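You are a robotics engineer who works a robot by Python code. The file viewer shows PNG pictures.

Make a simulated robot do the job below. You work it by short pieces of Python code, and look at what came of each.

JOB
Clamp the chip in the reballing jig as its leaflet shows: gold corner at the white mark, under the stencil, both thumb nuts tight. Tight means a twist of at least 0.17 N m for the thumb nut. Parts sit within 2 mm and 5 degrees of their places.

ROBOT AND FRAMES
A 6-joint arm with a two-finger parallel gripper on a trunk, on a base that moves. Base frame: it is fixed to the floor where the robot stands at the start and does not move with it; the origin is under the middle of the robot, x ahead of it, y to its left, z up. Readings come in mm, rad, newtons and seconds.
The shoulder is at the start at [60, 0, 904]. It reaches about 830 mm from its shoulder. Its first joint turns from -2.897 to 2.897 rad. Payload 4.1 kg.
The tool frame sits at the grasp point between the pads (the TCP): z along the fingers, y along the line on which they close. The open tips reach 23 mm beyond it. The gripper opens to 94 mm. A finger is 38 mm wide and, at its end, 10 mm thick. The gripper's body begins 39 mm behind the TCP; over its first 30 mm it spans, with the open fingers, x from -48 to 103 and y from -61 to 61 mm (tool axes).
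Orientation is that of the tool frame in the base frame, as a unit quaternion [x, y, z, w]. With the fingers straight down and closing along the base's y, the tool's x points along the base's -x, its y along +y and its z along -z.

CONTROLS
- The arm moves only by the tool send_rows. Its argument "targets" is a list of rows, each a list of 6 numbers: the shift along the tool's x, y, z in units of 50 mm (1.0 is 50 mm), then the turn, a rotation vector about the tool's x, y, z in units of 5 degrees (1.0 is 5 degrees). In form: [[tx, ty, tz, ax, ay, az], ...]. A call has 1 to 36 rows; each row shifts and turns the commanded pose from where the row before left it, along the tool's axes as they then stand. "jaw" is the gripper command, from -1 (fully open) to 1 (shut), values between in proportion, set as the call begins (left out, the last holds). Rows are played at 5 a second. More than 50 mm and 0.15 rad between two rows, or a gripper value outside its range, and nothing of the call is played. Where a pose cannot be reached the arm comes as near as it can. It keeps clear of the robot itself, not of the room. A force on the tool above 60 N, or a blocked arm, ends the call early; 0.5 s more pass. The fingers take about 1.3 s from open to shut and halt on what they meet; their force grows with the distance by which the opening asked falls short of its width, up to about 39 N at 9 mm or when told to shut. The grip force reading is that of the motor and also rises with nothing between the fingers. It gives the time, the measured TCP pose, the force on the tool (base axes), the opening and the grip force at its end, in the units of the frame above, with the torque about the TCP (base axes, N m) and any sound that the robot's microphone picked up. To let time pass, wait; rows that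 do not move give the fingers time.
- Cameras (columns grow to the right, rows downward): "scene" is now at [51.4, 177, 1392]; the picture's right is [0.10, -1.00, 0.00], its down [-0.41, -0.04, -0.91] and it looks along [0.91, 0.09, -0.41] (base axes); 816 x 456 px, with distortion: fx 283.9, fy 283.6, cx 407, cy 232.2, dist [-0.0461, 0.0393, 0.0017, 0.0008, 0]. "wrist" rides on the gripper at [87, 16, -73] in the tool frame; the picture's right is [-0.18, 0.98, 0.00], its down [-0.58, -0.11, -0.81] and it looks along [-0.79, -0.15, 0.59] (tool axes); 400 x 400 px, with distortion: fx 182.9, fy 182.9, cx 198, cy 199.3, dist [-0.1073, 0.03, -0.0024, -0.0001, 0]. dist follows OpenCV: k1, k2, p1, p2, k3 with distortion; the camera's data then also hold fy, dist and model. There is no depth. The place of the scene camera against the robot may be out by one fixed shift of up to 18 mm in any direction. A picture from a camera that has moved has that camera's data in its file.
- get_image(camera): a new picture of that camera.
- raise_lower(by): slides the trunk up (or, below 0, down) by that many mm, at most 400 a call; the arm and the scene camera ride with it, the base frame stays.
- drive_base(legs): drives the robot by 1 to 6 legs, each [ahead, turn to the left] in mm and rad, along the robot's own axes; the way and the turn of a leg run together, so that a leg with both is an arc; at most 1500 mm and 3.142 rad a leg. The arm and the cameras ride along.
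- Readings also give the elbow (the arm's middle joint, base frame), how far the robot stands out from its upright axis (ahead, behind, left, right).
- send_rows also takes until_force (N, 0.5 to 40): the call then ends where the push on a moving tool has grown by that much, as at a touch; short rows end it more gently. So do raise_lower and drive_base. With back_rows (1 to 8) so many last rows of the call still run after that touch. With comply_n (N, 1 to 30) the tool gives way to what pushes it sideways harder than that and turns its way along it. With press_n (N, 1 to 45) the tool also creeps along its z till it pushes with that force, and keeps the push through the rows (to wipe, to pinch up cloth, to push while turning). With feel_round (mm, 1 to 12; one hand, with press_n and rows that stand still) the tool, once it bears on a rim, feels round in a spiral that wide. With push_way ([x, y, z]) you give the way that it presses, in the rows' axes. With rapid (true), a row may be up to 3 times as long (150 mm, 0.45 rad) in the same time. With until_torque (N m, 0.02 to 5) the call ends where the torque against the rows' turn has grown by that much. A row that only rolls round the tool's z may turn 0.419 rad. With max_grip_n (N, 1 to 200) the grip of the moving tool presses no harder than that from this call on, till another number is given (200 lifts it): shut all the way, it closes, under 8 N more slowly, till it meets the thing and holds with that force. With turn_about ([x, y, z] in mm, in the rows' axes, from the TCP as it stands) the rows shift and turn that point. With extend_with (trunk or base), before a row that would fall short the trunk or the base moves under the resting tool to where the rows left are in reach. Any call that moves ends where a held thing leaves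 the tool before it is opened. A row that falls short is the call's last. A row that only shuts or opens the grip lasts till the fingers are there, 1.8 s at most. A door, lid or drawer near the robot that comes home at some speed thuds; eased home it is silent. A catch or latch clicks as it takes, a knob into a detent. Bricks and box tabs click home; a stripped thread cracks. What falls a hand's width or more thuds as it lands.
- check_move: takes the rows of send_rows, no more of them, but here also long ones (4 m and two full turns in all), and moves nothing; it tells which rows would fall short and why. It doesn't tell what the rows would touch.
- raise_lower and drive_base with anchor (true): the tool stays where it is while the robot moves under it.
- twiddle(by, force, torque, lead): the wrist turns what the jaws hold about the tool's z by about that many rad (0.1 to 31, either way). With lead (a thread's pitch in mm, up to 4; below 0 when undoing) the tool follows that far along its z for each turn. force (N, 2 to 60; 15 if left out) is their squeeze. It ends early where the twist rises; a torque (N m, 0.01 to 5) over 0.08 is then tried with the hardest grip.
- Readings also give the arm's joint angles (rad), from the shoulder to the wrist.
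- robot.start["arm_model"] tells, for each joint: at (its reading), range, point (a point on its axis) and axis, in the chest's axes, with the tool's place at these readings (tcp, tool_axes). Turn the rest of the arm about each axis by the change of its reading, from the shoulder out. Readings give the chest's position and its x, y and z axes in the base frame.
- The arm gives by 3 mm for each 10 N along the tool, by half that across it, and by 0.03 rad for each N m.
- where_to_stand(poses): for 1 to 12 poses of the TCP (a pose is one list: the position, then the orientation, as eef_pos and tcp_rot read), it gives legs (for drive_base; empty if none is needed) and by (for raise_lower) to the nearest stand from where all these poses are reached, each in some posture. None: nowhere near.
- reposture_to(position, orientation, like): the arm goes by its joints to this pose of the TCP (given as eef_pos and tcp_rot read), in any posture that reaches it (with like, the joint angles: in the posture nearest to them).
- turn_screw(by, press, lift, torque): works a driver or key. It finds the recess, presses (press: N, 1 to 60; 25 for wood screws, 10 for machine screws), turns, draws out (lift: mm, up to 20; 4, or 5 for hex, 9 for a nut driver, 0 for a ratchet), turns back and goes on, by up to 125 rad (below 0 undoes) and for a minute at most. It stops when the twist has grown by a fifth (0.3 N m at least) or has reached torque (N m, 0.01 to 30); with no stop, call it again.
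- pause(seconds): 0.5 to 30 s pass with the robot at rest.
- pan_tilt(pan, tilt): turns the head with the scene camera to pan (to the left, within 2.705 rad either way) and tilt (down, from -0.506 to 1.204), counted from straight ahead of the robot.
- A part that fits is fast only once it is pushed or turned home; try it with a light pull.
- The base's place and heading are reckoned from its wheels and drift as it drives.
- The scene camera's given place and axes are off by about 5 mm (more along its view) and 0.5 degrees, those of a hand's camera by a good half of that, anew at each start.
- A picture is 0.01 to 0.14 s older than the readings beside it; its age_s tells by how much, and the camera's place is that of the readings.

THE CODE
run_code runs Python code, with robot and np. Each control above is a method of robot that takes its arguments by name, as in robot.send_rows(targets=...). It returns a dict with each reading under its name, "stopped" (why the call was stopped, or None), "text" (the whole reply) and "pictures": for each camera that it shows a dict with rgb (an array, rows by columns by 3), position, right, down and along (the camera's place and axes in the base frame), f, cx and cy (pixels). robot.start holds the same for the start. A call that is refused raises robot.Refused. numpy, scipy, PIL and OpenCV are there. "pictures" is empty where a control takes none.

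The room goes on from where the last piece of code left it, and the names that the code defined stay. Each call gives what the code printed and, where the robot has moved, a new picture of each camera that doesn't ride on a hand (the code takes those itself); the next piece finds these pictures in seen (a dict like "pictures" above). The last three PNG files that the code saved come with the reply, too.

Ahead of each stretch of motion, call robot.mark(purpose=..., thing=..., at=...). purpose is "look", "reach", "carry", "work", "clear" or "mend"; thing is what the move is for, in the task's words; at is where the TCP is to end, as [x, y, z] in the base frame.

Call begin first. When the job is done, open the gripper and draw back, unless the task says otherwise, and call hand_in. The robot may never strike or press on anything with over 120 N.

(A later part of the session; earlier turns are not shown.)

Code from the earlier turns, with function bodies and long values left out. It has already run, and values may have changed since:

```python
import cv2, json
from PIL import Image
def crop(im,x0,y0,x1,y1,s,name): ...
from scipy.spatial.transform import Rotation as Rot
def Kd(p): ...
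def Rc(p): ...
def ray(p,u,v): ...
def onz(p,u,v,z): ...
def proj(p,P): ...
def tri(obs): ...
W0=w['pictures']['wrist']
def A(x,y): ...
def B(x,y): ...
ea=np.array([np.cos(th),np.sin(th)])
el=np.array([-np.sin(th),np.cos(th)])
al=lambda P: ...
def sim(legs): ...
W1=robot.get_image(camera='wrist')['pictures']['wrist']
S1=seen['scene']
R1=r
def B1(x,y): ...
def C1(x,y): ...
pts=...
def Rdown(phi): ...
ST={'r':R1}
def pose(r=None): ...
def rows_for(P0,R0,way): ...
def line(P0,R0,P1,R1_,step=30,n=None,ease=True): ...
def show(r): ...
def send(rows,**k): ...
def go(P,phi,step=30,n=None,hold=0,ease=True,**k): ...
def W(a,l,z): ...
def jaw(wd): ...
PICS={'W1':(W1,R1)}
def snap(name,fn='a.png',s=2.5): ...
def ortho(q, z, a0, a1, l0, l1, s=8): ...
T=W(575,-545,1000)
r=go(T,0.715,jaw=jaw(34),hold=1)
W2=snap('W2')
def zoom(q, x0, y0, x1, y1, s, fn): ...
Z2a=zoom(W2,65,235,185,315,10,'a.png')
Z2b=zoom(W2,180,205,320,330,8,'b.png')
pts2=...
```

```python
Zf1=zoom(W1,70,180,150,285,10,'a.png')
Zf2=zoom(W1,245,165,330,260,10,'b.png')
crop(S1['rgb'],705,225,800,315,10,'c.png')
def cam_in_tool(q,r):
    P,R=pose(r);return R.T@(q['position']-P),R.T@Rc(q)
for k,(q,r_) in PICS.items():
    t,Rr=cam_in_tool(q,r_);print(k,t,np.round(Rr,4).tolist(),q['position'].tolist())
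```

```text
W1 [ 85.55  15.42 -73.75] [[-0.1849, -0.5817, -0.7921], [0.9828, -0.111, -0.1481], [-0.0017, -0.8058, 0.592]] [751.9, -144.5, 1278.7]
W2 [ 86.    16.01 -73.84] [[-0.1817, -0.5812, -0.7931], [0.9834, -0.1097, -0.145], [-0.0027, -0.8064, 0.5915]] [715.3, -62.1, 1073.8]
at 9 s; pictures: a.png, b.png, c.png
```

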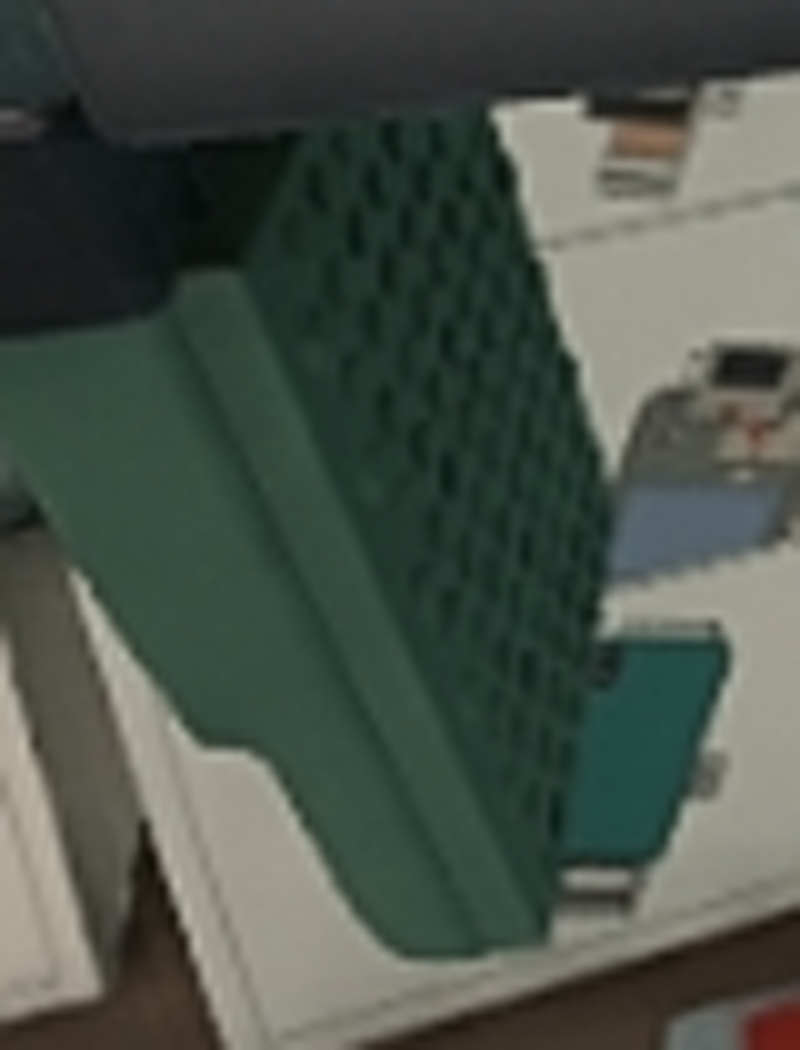

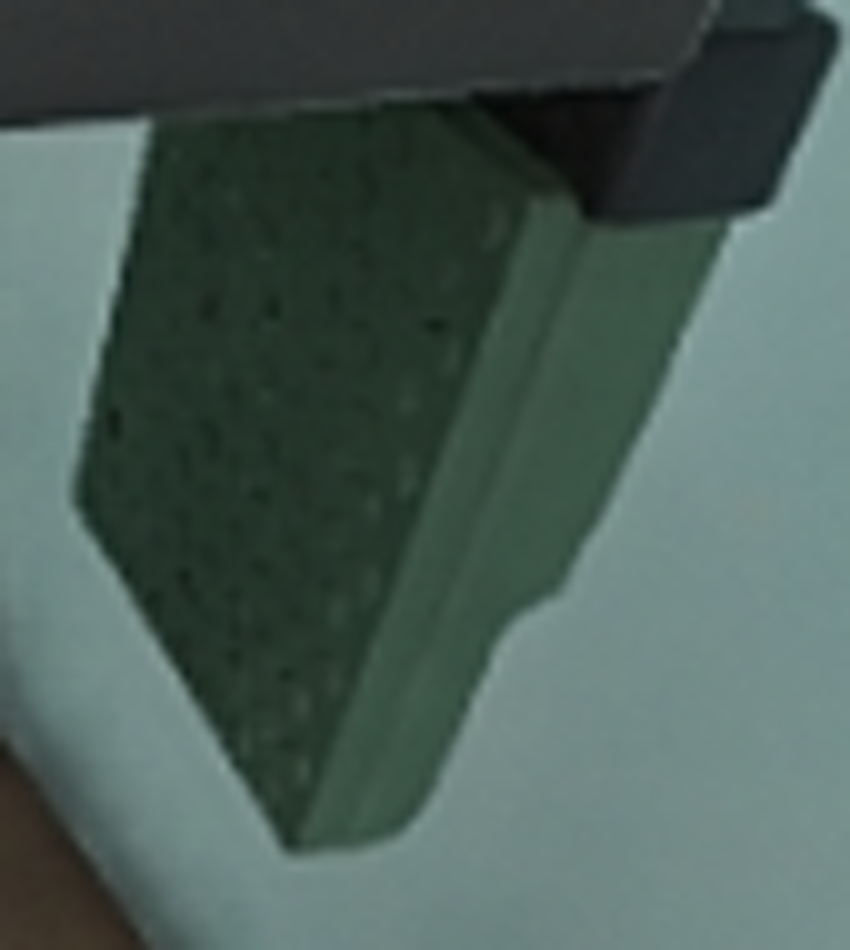

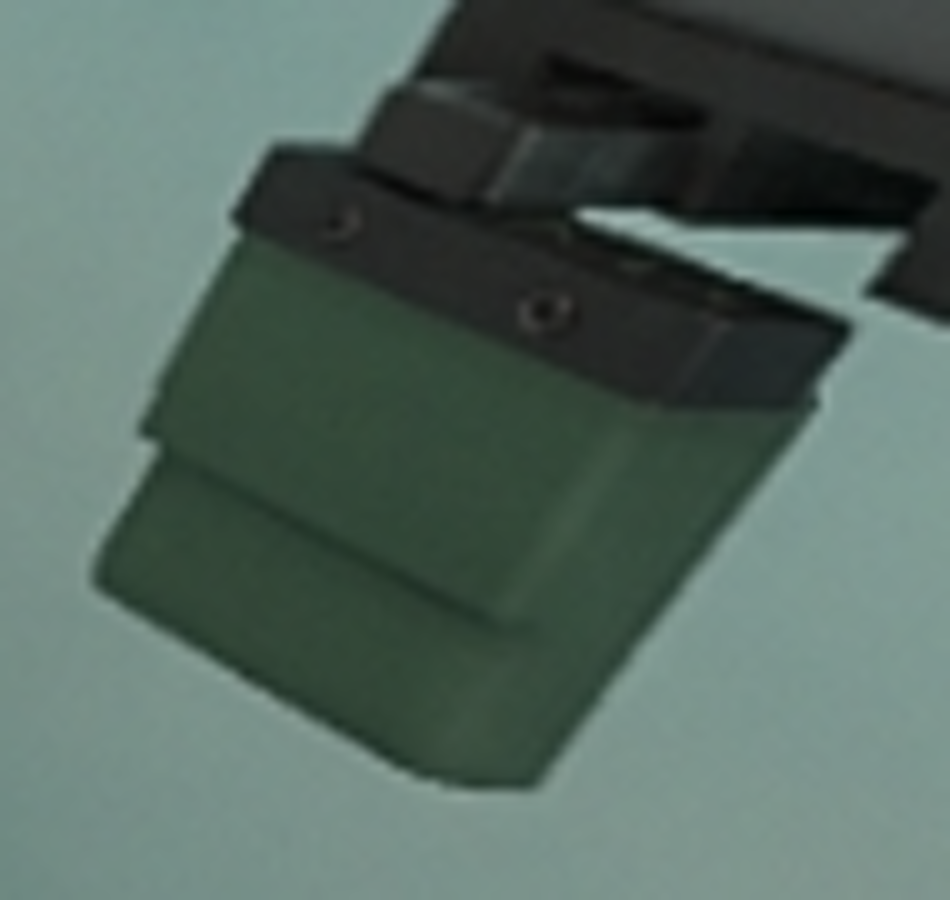

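```python
def toolcam(q,t,Rr):
    o=dict(q);o['position']=t;o['right'],o['down'],o['along']=Rr[:,0],Rr[:,1],Rr[:,2];return o
L=[cam_in_tool(W0,robot.start)]+[cam_in_tool(q,r_) for q,r_ in PICS.values()]
print(L[0])
tC=np.mean([x[0] for x in L],0);RC=Rot.from_matrix([x[1] for x in L]).mean().as_matrix();print(tC,np.round(RC,4).tolist())
TC=toolcam(W1,tC,RC)
def ony(q,uv,y):
    o,r=ray(q,*uv);return o+r*(y-o[1])/r[1]
for n,uv,y in [('Lnear',Zf1(548,942),47.05),('Lfar',Zf1(612,500),47.05),('Ltop',Zf1(240,268),47.05),('Rnear',Zf2(291,856),-47.05),('Rfar',Zf2(73,497),-47.05),('Rtop',Zf2(532,193),-47.05),('Rnear2',Z2b(416,424),-17.3)]:
    print(n,ony(TC,uv,y),onz(TC,*uv,23))
print(robot.get_image(camera='wrist')['text'])
```

```text
(array([ 86.15,  15.05, -73.8 ]), array([[-0.18, -0.58, -0.79],
       [ 0.98, -0.11, -0.15],
       [-0.  , -0.81,  0.59]]))
[ 85.9   15.49 -73.8 ] [[-0.1837, -0.5813, -0.7927], [0.983, -0.1102, -0.147], [-0.0019, -0.8062, 0.5917]]
Lnear [24.81 47.05 16.24] [20.23 49.42 23.  ]
Lfar [-8.92 47.05 15.64] [-16.73  49.65  23.  ]
Ltop [ 24.78  47.05 -30.88] [-51.95  86.67  23.  ]
Rnear [ 18.67 -47.05  25.62] [ 20.44 -45.4   23.  ]
Rfar [-19.1  -47.05  25.46] [-16.49 -45.5   23.  ]
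Rtop [ 18.69 -47.05 -26.87] [ -52.75 -113.52   23.  ]
Rnear2 [ 17.99 -17.3   26.46] [ 20.33 -16.17  23.  ]
taken
at 9 s; pictures: none, as the robot has not moved
```

```python
T=W(572.6,-569.7,905)
robot.mark(purpose='reach',thing='chip',at=[float(x) for x in W(572.6,-569.7,880)])
r=go(T,0.715,step=25,jaw=jaw(28),hold=1)
W3=snap('W3');print(cam_in_tool(W3,r)[0])
Image.fromarray(ortho(W3,857.5,550,590,-590,-545,20)).save('b.png')
Image.fromarray(ortho(W3,867,595,680,-510,-400,10)).save('c.png')
```

```text
t 11.0 P [809.5 -38.4 904.4] al [ 575.06 -571.03] phi 0.7194 tilt [-0.004, 0.0049] F [0.1, -0.3, 1.1] T [-0.02, 0.03, -0.03] w 28.5 gf 0.1 stop None
["joints allow a turn about the tool's z of: [3.491, -2.269]"]
[ 86.89  15.84 -73.72]
at 11 s; pictures: scene, a.png, b.png, c.png
```

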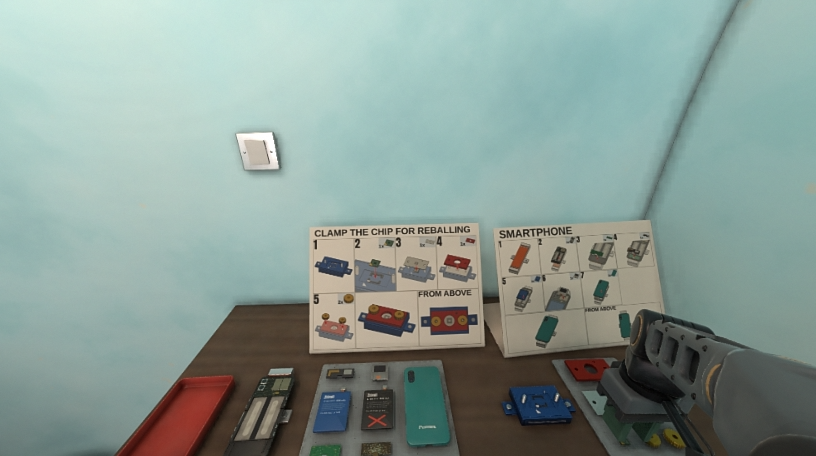

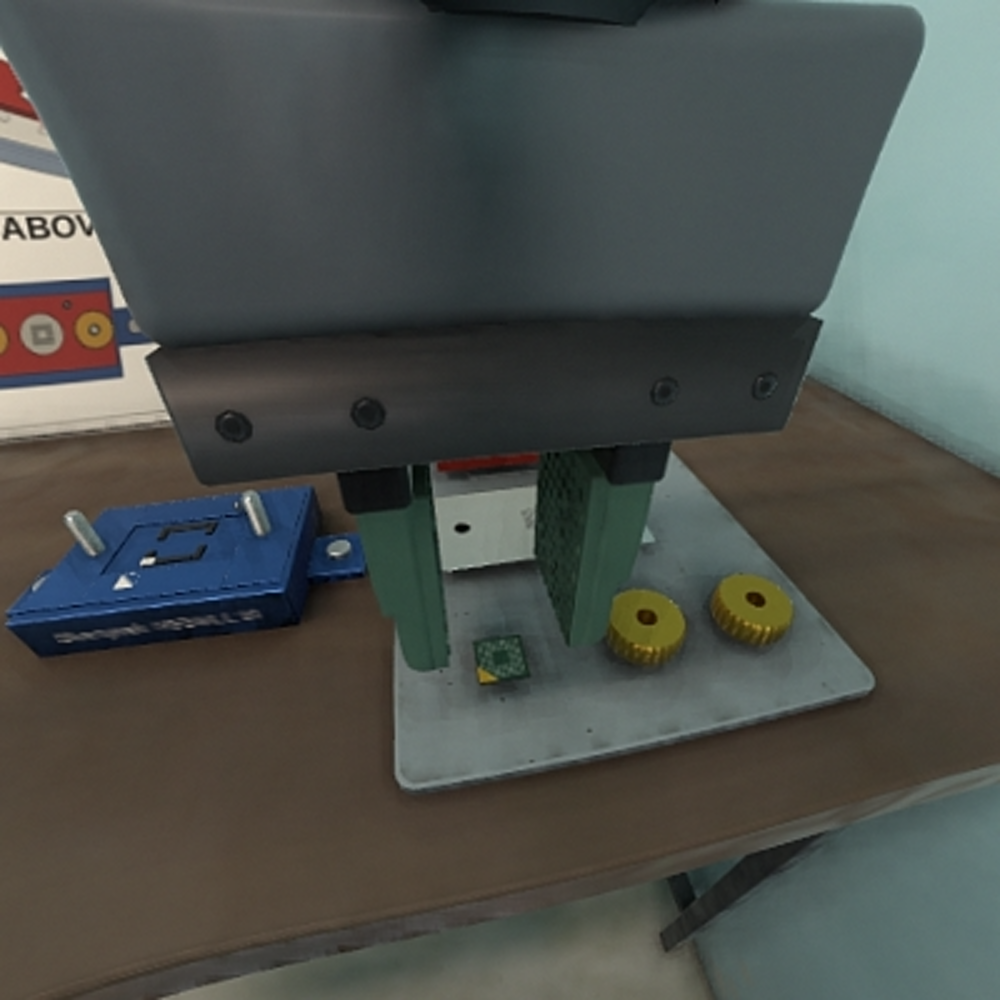

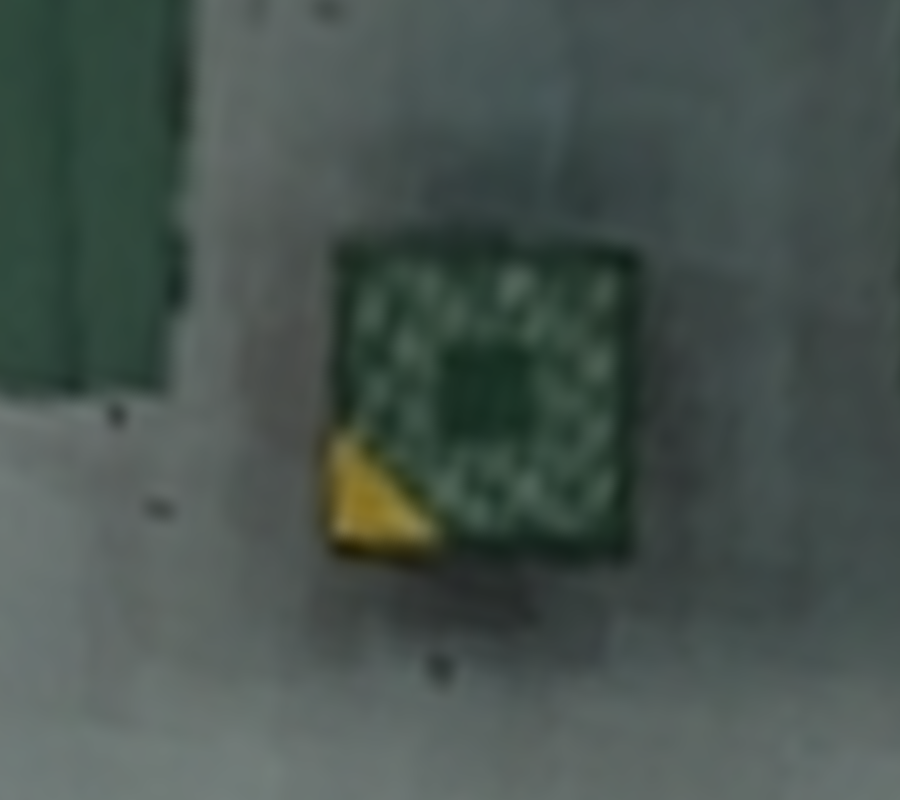

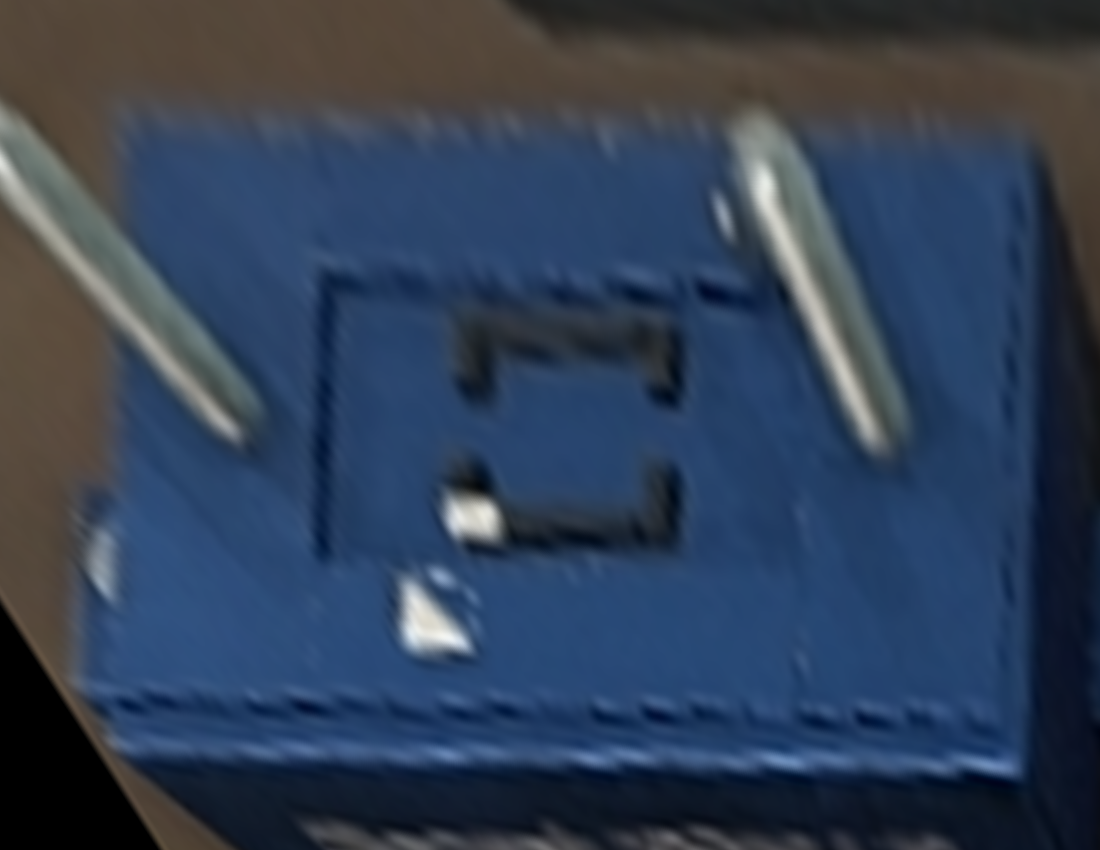

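```python
Z3a=zoom(W3,0,185,150,270,8,'a.png')
Z3b=zoom(W3,155,190,325,290,7,'b.png')
Z3c=zoom(W3,160,235,240,285,14,'c.png')
```

```text
at 11 s; pictures: a.png, b.png, c.png
```

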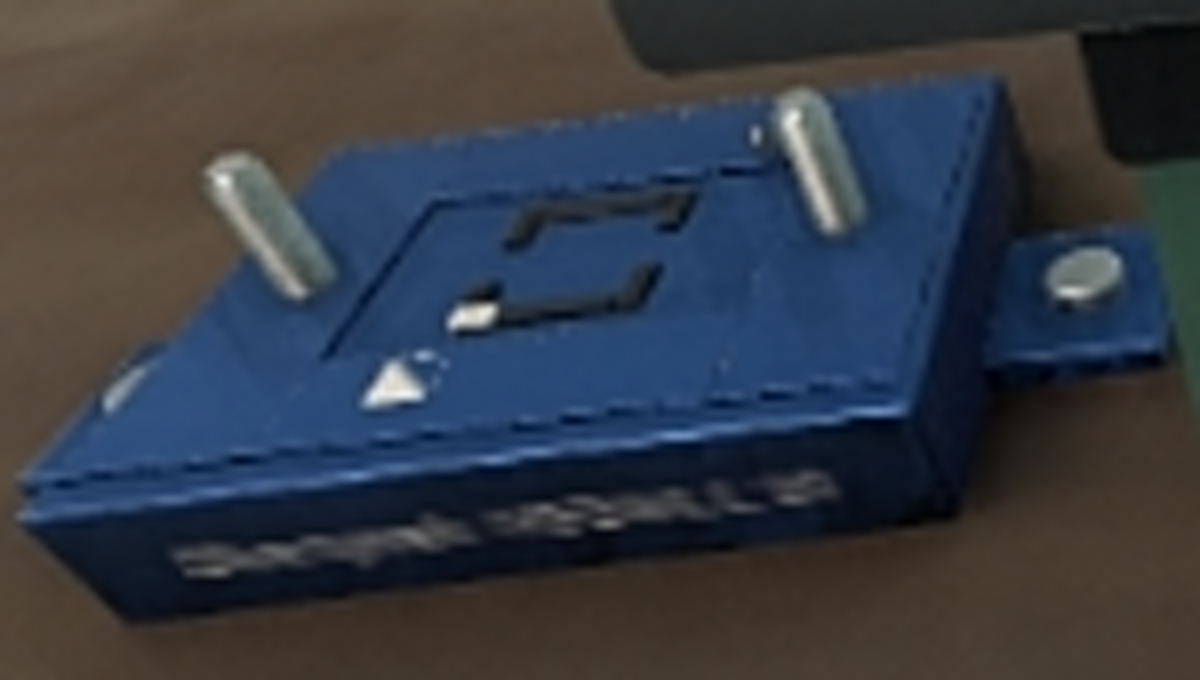

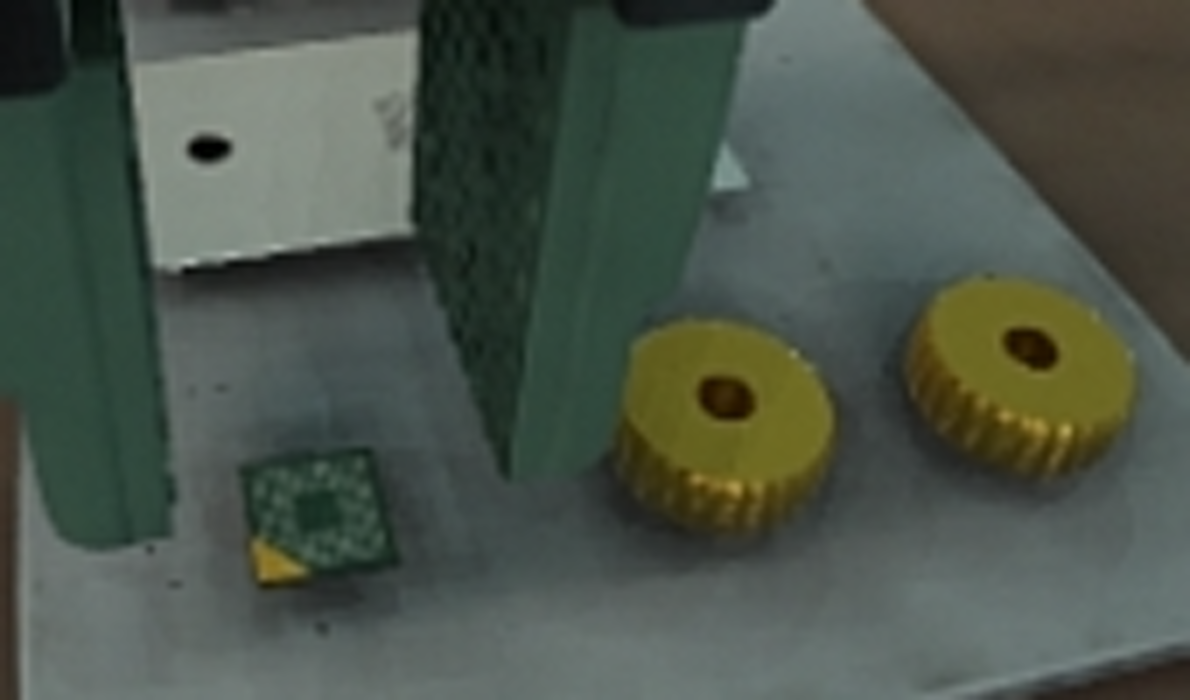

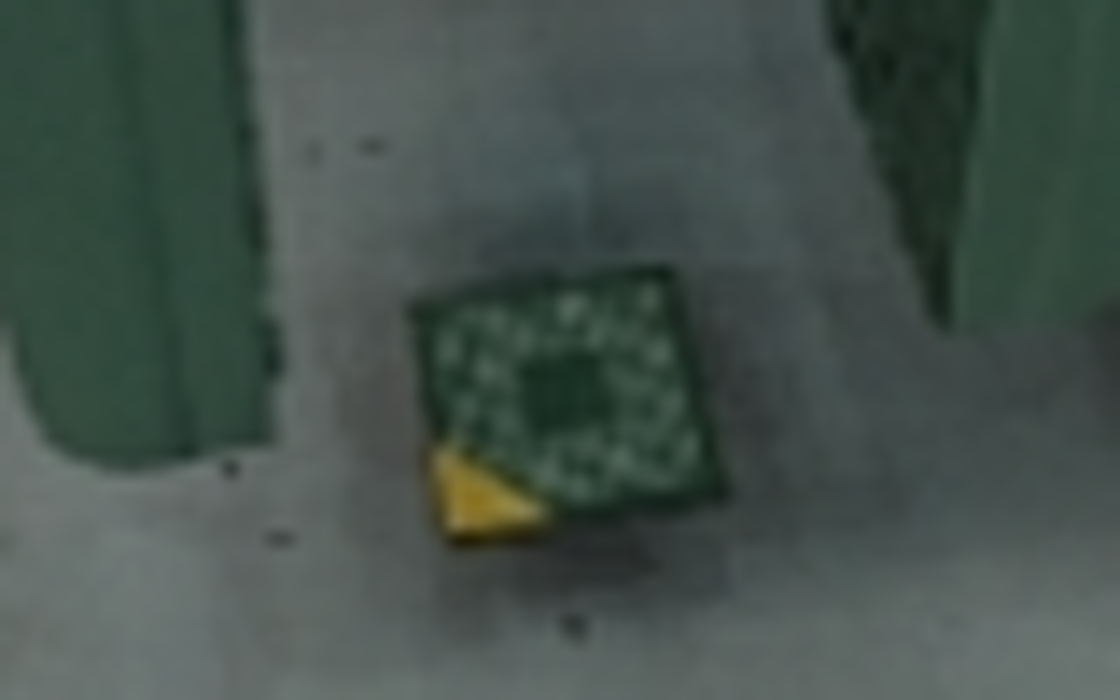

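```python
from scipy.optimize import least_squares
OBS={}
def add(pic,d):
    for n,uv in d.items(): OBS.setdefault(n,{})[pic]=uv
add('W1',{n:C1(*v[0]) for n,v in pts.items() if n in('chip','nutL','nutR','stL','stR','stFL','stFR','stBL','rdL','wdot','wtri','earR','studLtop','studRtop')})
add('W2',{n:v for n,v in pts2.items() if n in('chip','nutL','nutR','stL','stR','stFL','stFR','stBL','rdL','wdot','wtri','studLtop','studRtop')})
add('W2',{'sp1':Z2b(195,772),'sp2':Z2b(228,887),'sp3':Z2b(345,920),'sp4':Z2b(246,698),'sp5':Z2b(222,700),'gold':Z2b(316,882),'jigFRb':Z2a(968,603),'jigFLb':Z2a(222,718)})
add('W3',{'chip':Z3c(563,392),'gold':Z3c(480,500),'nutL':Z3b(726,397),'nutR':Z3b(1031,348),'stL':Z3b(209,148),'stFR':Z3b(750,187),'stFL':Z3b(165,272),'wdot':Z3a(473,317),'wtri':Z3a(394,388),'earR':Z3a(1086,274),'studLtop':Z3a(233,170),'studRtop':Z3a(802,104),
 'sp1':Z3c(231,467),'sp2':Z3c(280,539),'sp4':Z3c(371,147),'sp5':Z3c(313,153),'jigFRb':Z3a(958,514),'jigFLb':Z3a(128,623)})
del OBS['sp3']
FING=[(Zf1(548,942),+1,+1,94.1),(Zf1(612,500),-1,+1,94.1),(Zf2(291,856),1,-1,94.1),(Zf2(73,497),-1,-1,94.1),(Z2b(416,424),1,-1,34.6),(Z3c(272,441),1,1,28.5),(Z3c(945,335),1,-1,28.5)]
L=[cam_in_tool(W0,robot.start)]+[cam_in_tool(q,r_) for q,r_ in PICS.values()]
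tC=np.mean([x[0] for x in L],0);RC=Rot.from_matrix([x[1] for x in L]).mean().as_matrix()
def orth(M): return Rot.from_matrix(M).as_matrix()
def toolpose(q):
    R=orth(Rc(q))@RC.T;return np.array(q['position'])-R@tC,R
def fixcam(q,d,e=np.zeros(6)):
    P,R=toolpose(q);R=Rot.from_rotvec(e[3:]).as_matrix()@R;P=P+e[:3]
    return toolcam(q,P+R@(tC+d[:3]),R@Rot.from_rotvec(d[3:6]).as_matrix()@RC)
def tcam(d): return toolcam(W1,tC+d[:3],Rot.from_rotvec(d[3:6]).as_matrix()@RC)
def BA(verbose=True):
    names=[n for n in OBS if len(OBS[n])>1];pn=sorted({k for n in names for k in OBS[n]})
    X0=np.array([tri([(PICS[k][0],*uv) for k,uv in OBS[n].items()])[0] for n in names])
    def un(x): return x[:8],x[8:8+6*len(pn)].reshape(-1,6),x[8+6*len(pn):].reshape(-1,3)
    def f(x):
        d,E,X=un(x);res=[d[:3]/3,d[3:6]/0.005,[(d[6]-18.7)/0.5,d[7]/0.5],(E[:,:3]/0.3).ravel(),(E[:,3:]/0.0015).ravel()]
        for j,k in enumerate(pn):
            c=fixcam(PICS[k][0],d,E[j]);idx=[i for i,n in enumerate(names) if k in OBS[n]]
            res.append(((proj(c,X[idx])-np.array([OBS[names[i]][k] for i in idx]))/0.3).ravel())
        c=tcam(d)
        res.append(((proj(c,[[sx*d[6],sy*(w_/2+d[7]),23] for uv,sx,sy,w_ in FING])-np.array([x_[0] for x_ in FING]))/0.3).ravel())
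        return np.concatenate(res)
    x0=np.r_[np.zeros(6),18.7,0,np.zeros(6*len(pn)),X0.ravel()]
    s=least_squares(f,x0,loss='soft_l1',x_scale='jac');d,E,X=un(s.x)
    cov=np.linalg.inv(s.jac.T@s.jac);sd=np.sqrt(np.diag(cov))
    if verbose:
        print('d',np.round(d,4).tolist(),'sd',np.round(sd[:8],4).tolist(),'rms',np.sqrt(np.mean(s.fun**2)))
        print('fing res',s.fun[-2*len(FING):]*0.3)
        for j,k in enumerate(pn): print(k,E[j,:3],E[j,3:]*1000)
        for i,n in enumerate(names): print(n,al(X[i]),'z %.2f'%X[i,2],'sd',sd[8+6*len(pn)+3*i:][:3])
    return d,dict(zip(pn,E)),dict(zip(names,X))
D,EE,XX=BA()
```

```text
d [-1.2009, -1.3429, -0.9436, 0.0042, -0.0002, 0.0006, 18.6568, 0.9587] sd [0.4904, 0.3587, 0.5356, 0.0022, 0.0024, 0.0022, 0.1454, 0.1779] rms 1.5542011054835756
fing res [ 0.11 -0.06 -0.17  0.02 -0.09  0.07  0.05 -0.06  0.02 -0.04 -0.04 -0.01  0.08  0.09]
W1 [-0.03  0.09  0.03] [0.83 0.3  0.4 ]
W2 [ 0.25 -0.9   0.08] [-1.02 -0.26 -0.06]
W3 [-0.19  0.27 -0.11] [ 0.08 -0.29 -0.36]
chip [ 570.48 -570.69] z 860.00 sd [0.79 0.65 1.32]
nutL [ 571.17 -617.61] z 865.87 sd [0.89 0.56 1.17]
nutR [ 569.55 -656.77] z 865.84 sd [0.93 0.59 1.09]
stL [ 633.48 -567.26] z 860.34 sd [0.91 0.8  1.16]
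stR [ 632.91 -631.54] z 860.14 sd [1.27 0.76 1.82]
rdL [ 701.68 -573.52] z 866.83 sd [1.45 1.21 1.98]
studLtop [ 637.77 -427.23] z 886.07 sd [0.67 1.11 1.05]
studRtop [ 636.59 -491.28] z 886.00 sd [0.72 0.97 1.02]
wdot [ 628.65 -449.57] z 867.89 sd [0.68 1.11 1.15]
wtri [ 618.23 -445.1 ] z 867.82 sd [0.65 1.12 1.16]
earR [ 635.75 -517.27] z 856.36 sd [0.86 1.14 1.31]
stFL [ 610.87 -557.99] z 859.15 sd [0.89 0.91 1.27]
stFR [ 611.38 -642.44] z 857.97 sd [1.03 0.64 1.13]
stBL [ 656.5 -557.4] z 860.61 sd [1.29 1.13 2.19]
sp1 [ 610.07 -551.52] z 799.70 sd [2.2  2.21 4.74]
sp2 [ 569.26 -554.42] z 852.67 sd [0.96 0.88 1.96]
sp4 [ 595.53 -563.32] z 852.70 sd [1.05 0.85 1.64]
sp5 [ 596.28 -559.71] z 852.11 sd [1.03 0.87 1.64]
gold [ 564.25 -564.98] z 861.02 sd [0.9  0.71 1.65]
jigFRb [ 605.72 -503.57] z 848.99 sd [0.79 1.17 1.56]
jigFLb [ 605.79 -413.96] z 850.43 sd [0.68 1.5  1.46]
at 11 s; pictures: none, as the robot has not moved
```

```python
del OBS['sp1']
D,EE,XX=BA()
r2=robot.pause(seconds=0.5);show(r2);print(r2['text'])
P_,R_=toolpose(W3);print(P_,al(P_),np.arctan2(-R_[1,0],-R_[0,0]),R_[:2,2]*1000)
print(cam_in_tool(W3,r2))
```

```text
d [-1.1974, -1.3415, -0.9373, 0.0042, -0.0003, 0.0006, 18.6571, 0.958] sd [0.4901, 0.3577, 0.5355, 0.0022, 0.0024, 0.0022, 0.1454, 0.178] rms 0.47526495683864406
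fing res [ 0.11 -0.06 -0.17  0.02 -0.09  0.07  0.05 -0.06  0.02 -0.04 -0.04 -0.01  0.08  0.09]
W1 [-0.03  0.09  0.03] [0.79 0.26 0.5 ]
W2 [ 0.24 -0.89  0.07] [-1.14 -0.6  -0.09]
W3 [-0.19  0.27 -0.1 ] [ 0.17  0.06 -0.43]
chip [ 570.51 -570.7 ] z 859.96 sd [0.79 0.66 1.32]
nutL [ 571.22 -617.64] z 865.79 sd [0.89 0.57 1.17]
nutR [ 569.59 -656.83] z 865.76 sd [0.93 0.59 1.08]
stL [ 633.51 -567.27] z 860.32 sd [0.91 0.8  1.15]
stR [ 632.91 -631.55] z 860.21 sd [1.27 0.76 1.81]
rdL [ 701.64 -573.54] z 866.92 sd [1.44 1.21 1.98]
studLtop [ 637.71 -427.31] z 886.16 sd [0.67 1.11 1.04]
studRtop [ 636.57 -491.3 ] z 886.04 sd [0.71 0.96 1.01]
wdot [ 628.59 -449.63] z 867.99 sd [0.68 1.11 1.15]
wtri [ 618.17 -445.18] z 867.93 sd [0.65 1.12 1.16]
earR [ 635.76 -517.26] z 856.37 sd [0.86 1.14 1.3 ]
stFL [ 610.91 -558.01] z 859.12 sd [0.9  0.91 1.28]
stFR [ 611.44 -642.49] z 857.89 sd [1.03 0.64 1.13]
stBL [ 656.48 -557.43] z 860.69 sd [1.29 1.13 2.19]
sp2 [ 569.29 -554.41] z 852.65 sd [0.94 0.86 1.9 ]
sp4 [ 595.56 -563.33] z 852.67 sd [1.06 0.86 1.65]
sp5 [ 596.31 -559.72] z 852.09 sd [1.04 0.88 1.65]
gold [ 564.28 -564.98] z 861.00 sd [0.9  0.71 1.65]
jigFRb [ 605.68 -503.6 ] z 849.07 sd [0.78 1.15 1.54]
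jigFLb [ 605.66 -414.13] z 850.65 sd [0.68 1.52 1.47]
t 11.5 P [809.4 -38.3 904.7] al [ 575.05 -570.89] phi 0.7194 tilt [-0.004, 0.0049] F [-0.4, 0.0, -0.2] T [0.0, 0.03, -0.03] w 28.5 gf 0.1 stop None
['mean force: [0.07, 0.17, 0.03]']
time: 11.5
eef_pos: [809.4, -38.3, 904.7]
tcp_rot: [-0.352, 0.936, 0.003, -0.001]
wrist_force: [-0.4, 0.0, -0.2]
mean force: [0.07, 0.17, 0.03]
ft_torque: [0.0, 0.03, -0.03]
width: 28.5
finger_force: 0.1
joint angles: [0.473, 0.033, 0.0, 2.049, 0.007, 1.063, -0.623]
elbow: [497.3, -69.9, 1217.8]
trunk travel left (down, up): [-334.0, 256.0]
robot x, y, heading: [402.0, -109.0, 0.571]
stands out: [431.0, 258.0, 285.0, 268.0]
chest position: [403.6, -107.3, 904.4]
chest axes: [[0.8407, 0.5416, 0.0], [-0.5416, 0.8407, 0.0], [0.0, 0.0, 1.0]]
head pan, tilt: [0.096, 0.428]
[808.92 -38.82 904.42] [ 574.35 -570.95] 0.7172263199233868 [-3.26  5.35]
(array([ 86.88,  15.7 , -73.42]), array([[-0.19, -0.58, -0.79],
       [ 0.98, -0.11, -0.15],
       [-0.  , -0.81,  0.59]]))
at 12 s; pictures: scene
```

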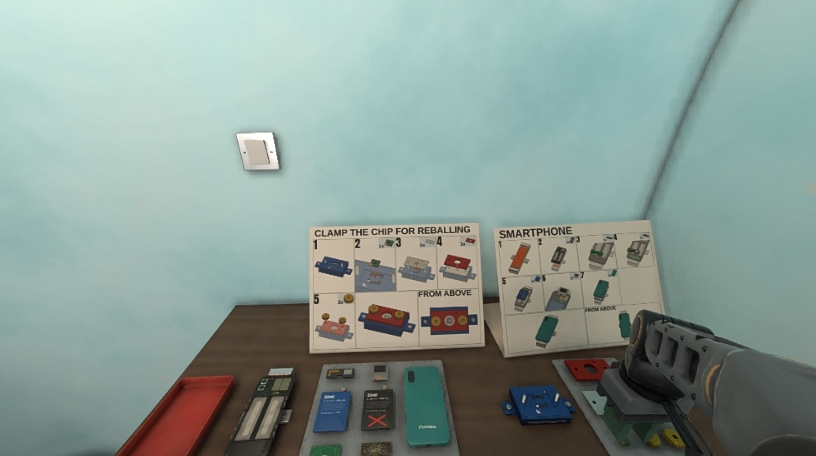

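```python
def touchdown(a,l,z_slow,z_end,phi,force=1.5,dz=0.45,step=5,**k):
    P0,R0=pose();Rn=Rdown(phi);P1=W(a,l,z_slow)
    way=line(P0,R0,P1,Rn,step=step,ease=False)
    n=int(np.ceil((z_slow-z_end)/dz))
    way+=[(W(a,l,z_slow-dz*(i+1)),Rn) for i in range(n)]
    return send(rows_for(P0,R0,way),until_force=force,**k)
ST['r']=r2
robot.mark(purpose='look',thing='chip',at=[float(x) for x in W(570.5,-570.7,883.3)])
r=touchdown(570.5,-570.7,886.5,880,0.712,force=1.2,jaw=jaw(9))
r=robot.pause(seconds=0.5);ST['r']=r;show(r)
W4=snap('W4');print(cam_in_tool(W4,r)[0])
Z4=zoom(W4,150,200,330,290,7,'b.png')
```

```text
t 13.7 P [806.8 -41.4 884.6] al [ 571.04 -571.44] phi 0.7175 tilt [0.0007, -0.0019] F [0.2, -0.6, 0.1] T [0.01, -0.01, 0.01] w 9.1 gf 0.1 stop stopped in row 9: the force on the tool changed by as much as was asked; the commanded pose now lies on the row's line, as far along as the tool got
["joints allow a turn about the tool's z of: [3.491, -2.269]", "stopped in row 9: the force on the tool changed by as much as was asked; the commanded pose now lies on the row's line, as far along as the tool got"]
t 14.2 P [806.7 -41.3 884.6] al [ 571.04 -571.3 ] phi 0.7175 tilt [0.0007, -0.0019] F [0.0, -0.7, 1.1] T [0.01, -0.01, 0.01] w 9.1 gf 0.1 stop None
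['mean force: [-0.14, -0.31, 0.51]']
[ 87.19  18.04 -74.67]
at 14 s; pictures: scene, a.png, b.png
```

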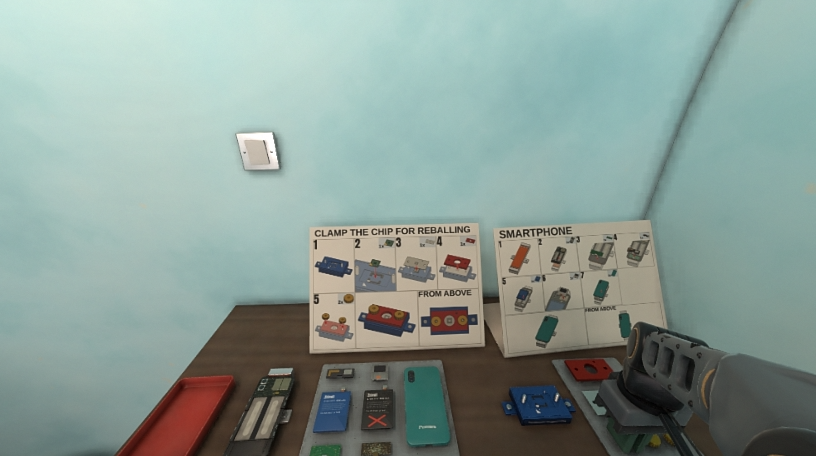

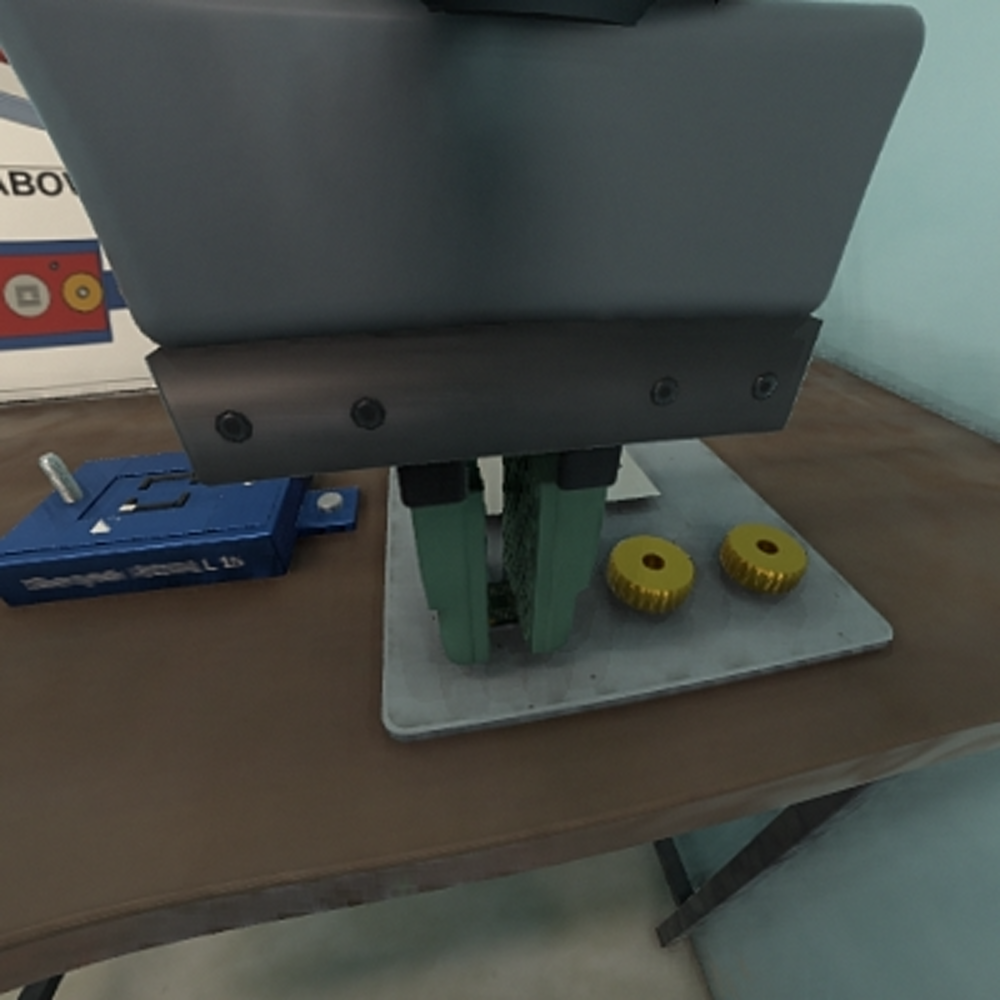

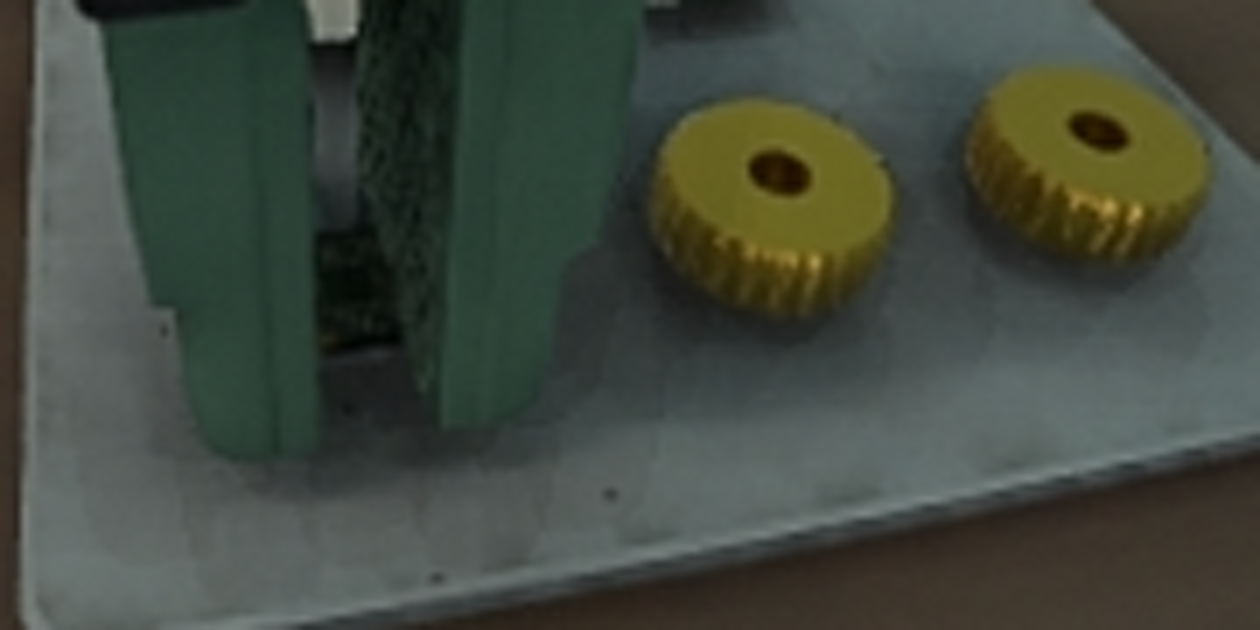

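```python
AM=robot.start['arm_model']
def fk(r):
    q=np.array(r['joint angles'])-AM['at'];R=np.eye(3);t=np.zeros(3)
    for i in range(7):
        ax=np.array(AM['axis'][i],float)
        if np.linalg.norm(ax)<.5: continue
        Ri=Rot.from_rotvec(ax/np.linalg.norm(ax)*q[i]).as_matrix();pt=np.array(AM['point'][i])
        t=t+R@(pt-Ri@pt);R=R@Ri
    C=np.array(r['chest axes']).T
    return np.array(r['chest position'])+C@(R@AM['tcp']+t),C@R@orth(np.array(AM['tool_axes']).T)
def desc(P,R): return '%s z %.2f phi %.4f tilt %s'%(al(P),P[2],np.arctan2(-R[1,0],-R[0,0]),np.round(R[:2,2]*1000,1))
for k,(q,r_) in PICS.items():
    print(k,'eef',desc(*pose(r_)),'| cam',desc(*toolpose(q)),'| fk',desc(*fk(r_)))
q=robot.get_image(camera='wrist')['pictures']['wrist'];print(q['position'],W4['position'],np.abs(q['rgb'].astype(int)-W4['rgb']).mean())
Z4a=zoom(W4,0,170,150,255,8,'a.png')
Z4c=zoom(W4,180,220,230,275,18,'c.png')
```

```text
W1 eef [ 543.26 -640.26] z 1205.10 phi 0.5739 tilt [ 2.5 -1.4] | cam [ 543.74 -640.56] z 1205.00 phi 0.5733 tilt [ 1.8 -1.8] | fk [ 544.1  -641.13] z 1204.30 phi 0.5718 tilt [1.5 0. ]
W2 eef [ 574.68 -544.14] z 999.90 phi 0.7068 tilt [ 1.4 -3.8] | cam [ 574.9  -543.43] z 999.96 phi 0.7095 tilt [ 0.9 -3. ] | fk [ 575.02 -545.03] z 999.36 phi 0.7098 tilt [ 1.7 -1.6]
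W3 eef [ 575.06 -571.03] z 904.40 phi 0.7194 tilt [-4.   4.9] | cam [ 574.35 -570.95] z 904.42 phi 0.7172 tilt [-3.3  5.3] | fk [ 574.69 -571.55] z 904.35 phi 0.7169 tilt [-6.   5.6]
W4 eef [ 571.04 -571.3 ] z 884.60 phi 0.7175 tilt [ 0.7 -1.9] | cam [ 570.07 -568.82] z 885.52 phi 0.7194 tilt [ 2.1 -3.5] | fk [ 570.8  -570.84] z 885.58 phi 0.7184 tilt [ 0.6 -1.5]
[729.1 -84.9 959.3] [729.1 -84.9 959.3] 4.21043125
at 14 s; pictures: a.png, c.png
```

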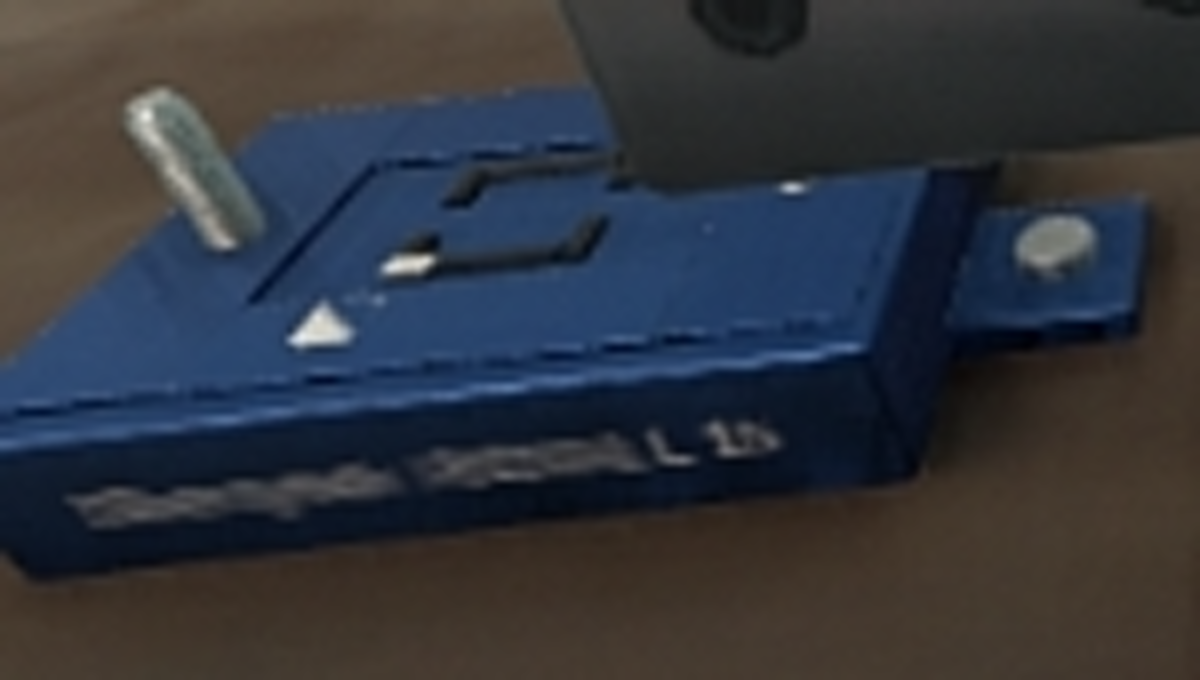

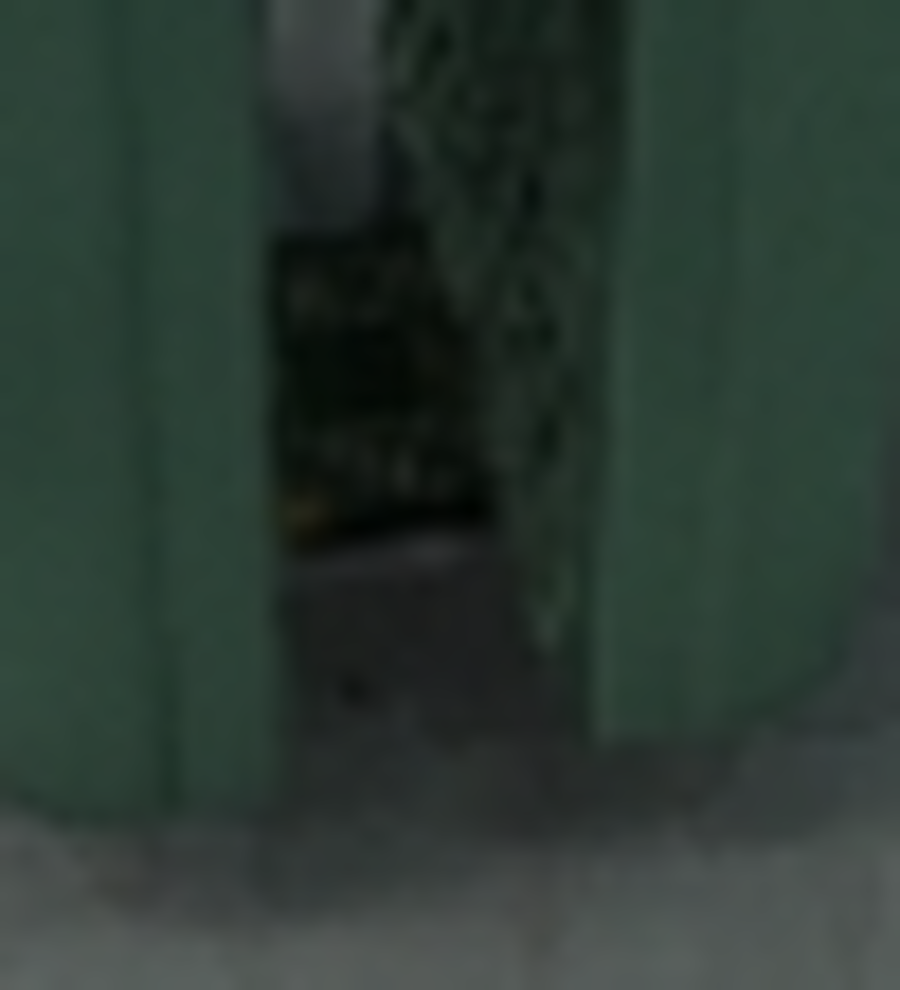

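```python
def snapN(name,n=8,fn='a.png',s=2.5):
    qs=[robot.get_image(camera='wrist')['pictures']['wrist'] for i in range(n)]
    q=dict(qs[-1]);F=np.mean([x['rgb'].astype('f4') for x in qs],0);q['F']=F;q['rgb']=np.clip(F+.5,0,255).astype('u1')
    PICS[name]=(q,ST['r'])
    if fn: Image.fromarray(cv2.resize(q['rgb'][::-1,::-1],None,fx=s,fy=s,interpolation=cv2.INTER_CUBIC)).save(fn)
    return q
def fused(q,r):
    Ps=[pose(r),toolpose(q),fk(r)]
    return np.mean([x[0] for x in Ps],0),Rot.from_matrix([x[1] for x in Ps]).mean().as_matrix()
W4=snapN('W4',10,None)
def zoomg(q,x0,y0,x1,y1,s,fn,gain=1.,gam=1.):
    im=q.get('F',q['rgb'].astype('f4'))[::-1,::-1]
    c=cv2.resize(np.ascontiguousarray(im[y0:y1,x0:x1]),None,fx=s,fy=s,interpolation=cv2.INTER_CUBIC)
    Image.fromarray((255*np.clip(c*gain/255,0,1)**gam).astype('u1')).save(fn)
    return lambda x,y:(399-(x0+(x+.5)/s-.5),399-(y0+(y+.5)/s-.5))
Z4c=zoomg(W4,180,220,230,275,18,'c.png',2.5,0.8)
Z4d=zoomg(W4,145,170,365,305,5,'a.png',1.6)
Z3d=zoomg(W3,145,190,365,325,5,'b.png',1.4)
print(W4['F'][::-1,::-1][228:258,201:203].mean(1).round())
```

```text
[[24. 32. 29.]
 [19. 27. 25.]
 [18. 26. 24.]
 [18. 25. 23.]
 [10. 16. 13.]
 [10. 16. 12.]
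 [19. 25. 19.]
 [19. 24. 19.]
 [14. 20. 15.]
 [12. 18. 13.]
 [ 7. 14.  8.]
 [ 7. 14.  8.]
 [ 6. 12.  7.]
 [ 5. 12.  6.]
 [ 6. 12.  7.]
 [14. 21. 15.]
 [14. 20. 14.]
 [22. 27. 21.]
 [26. 31. 25.]
 [15. 21. 15.]
 [ 4.  9.  5.]
 [11. 15. 13.]
 [33. 36. 36.]
 [35. 38. 38.]
 [29. 31. 31.]
 [29. 31. 30.]
 [29. 32. 30.]
 [30. 32. 32.]
 [30. 33. 32.]
 [30. 34. 33.]]
at 14 s; pictures: c.png, a.png, b.png
```

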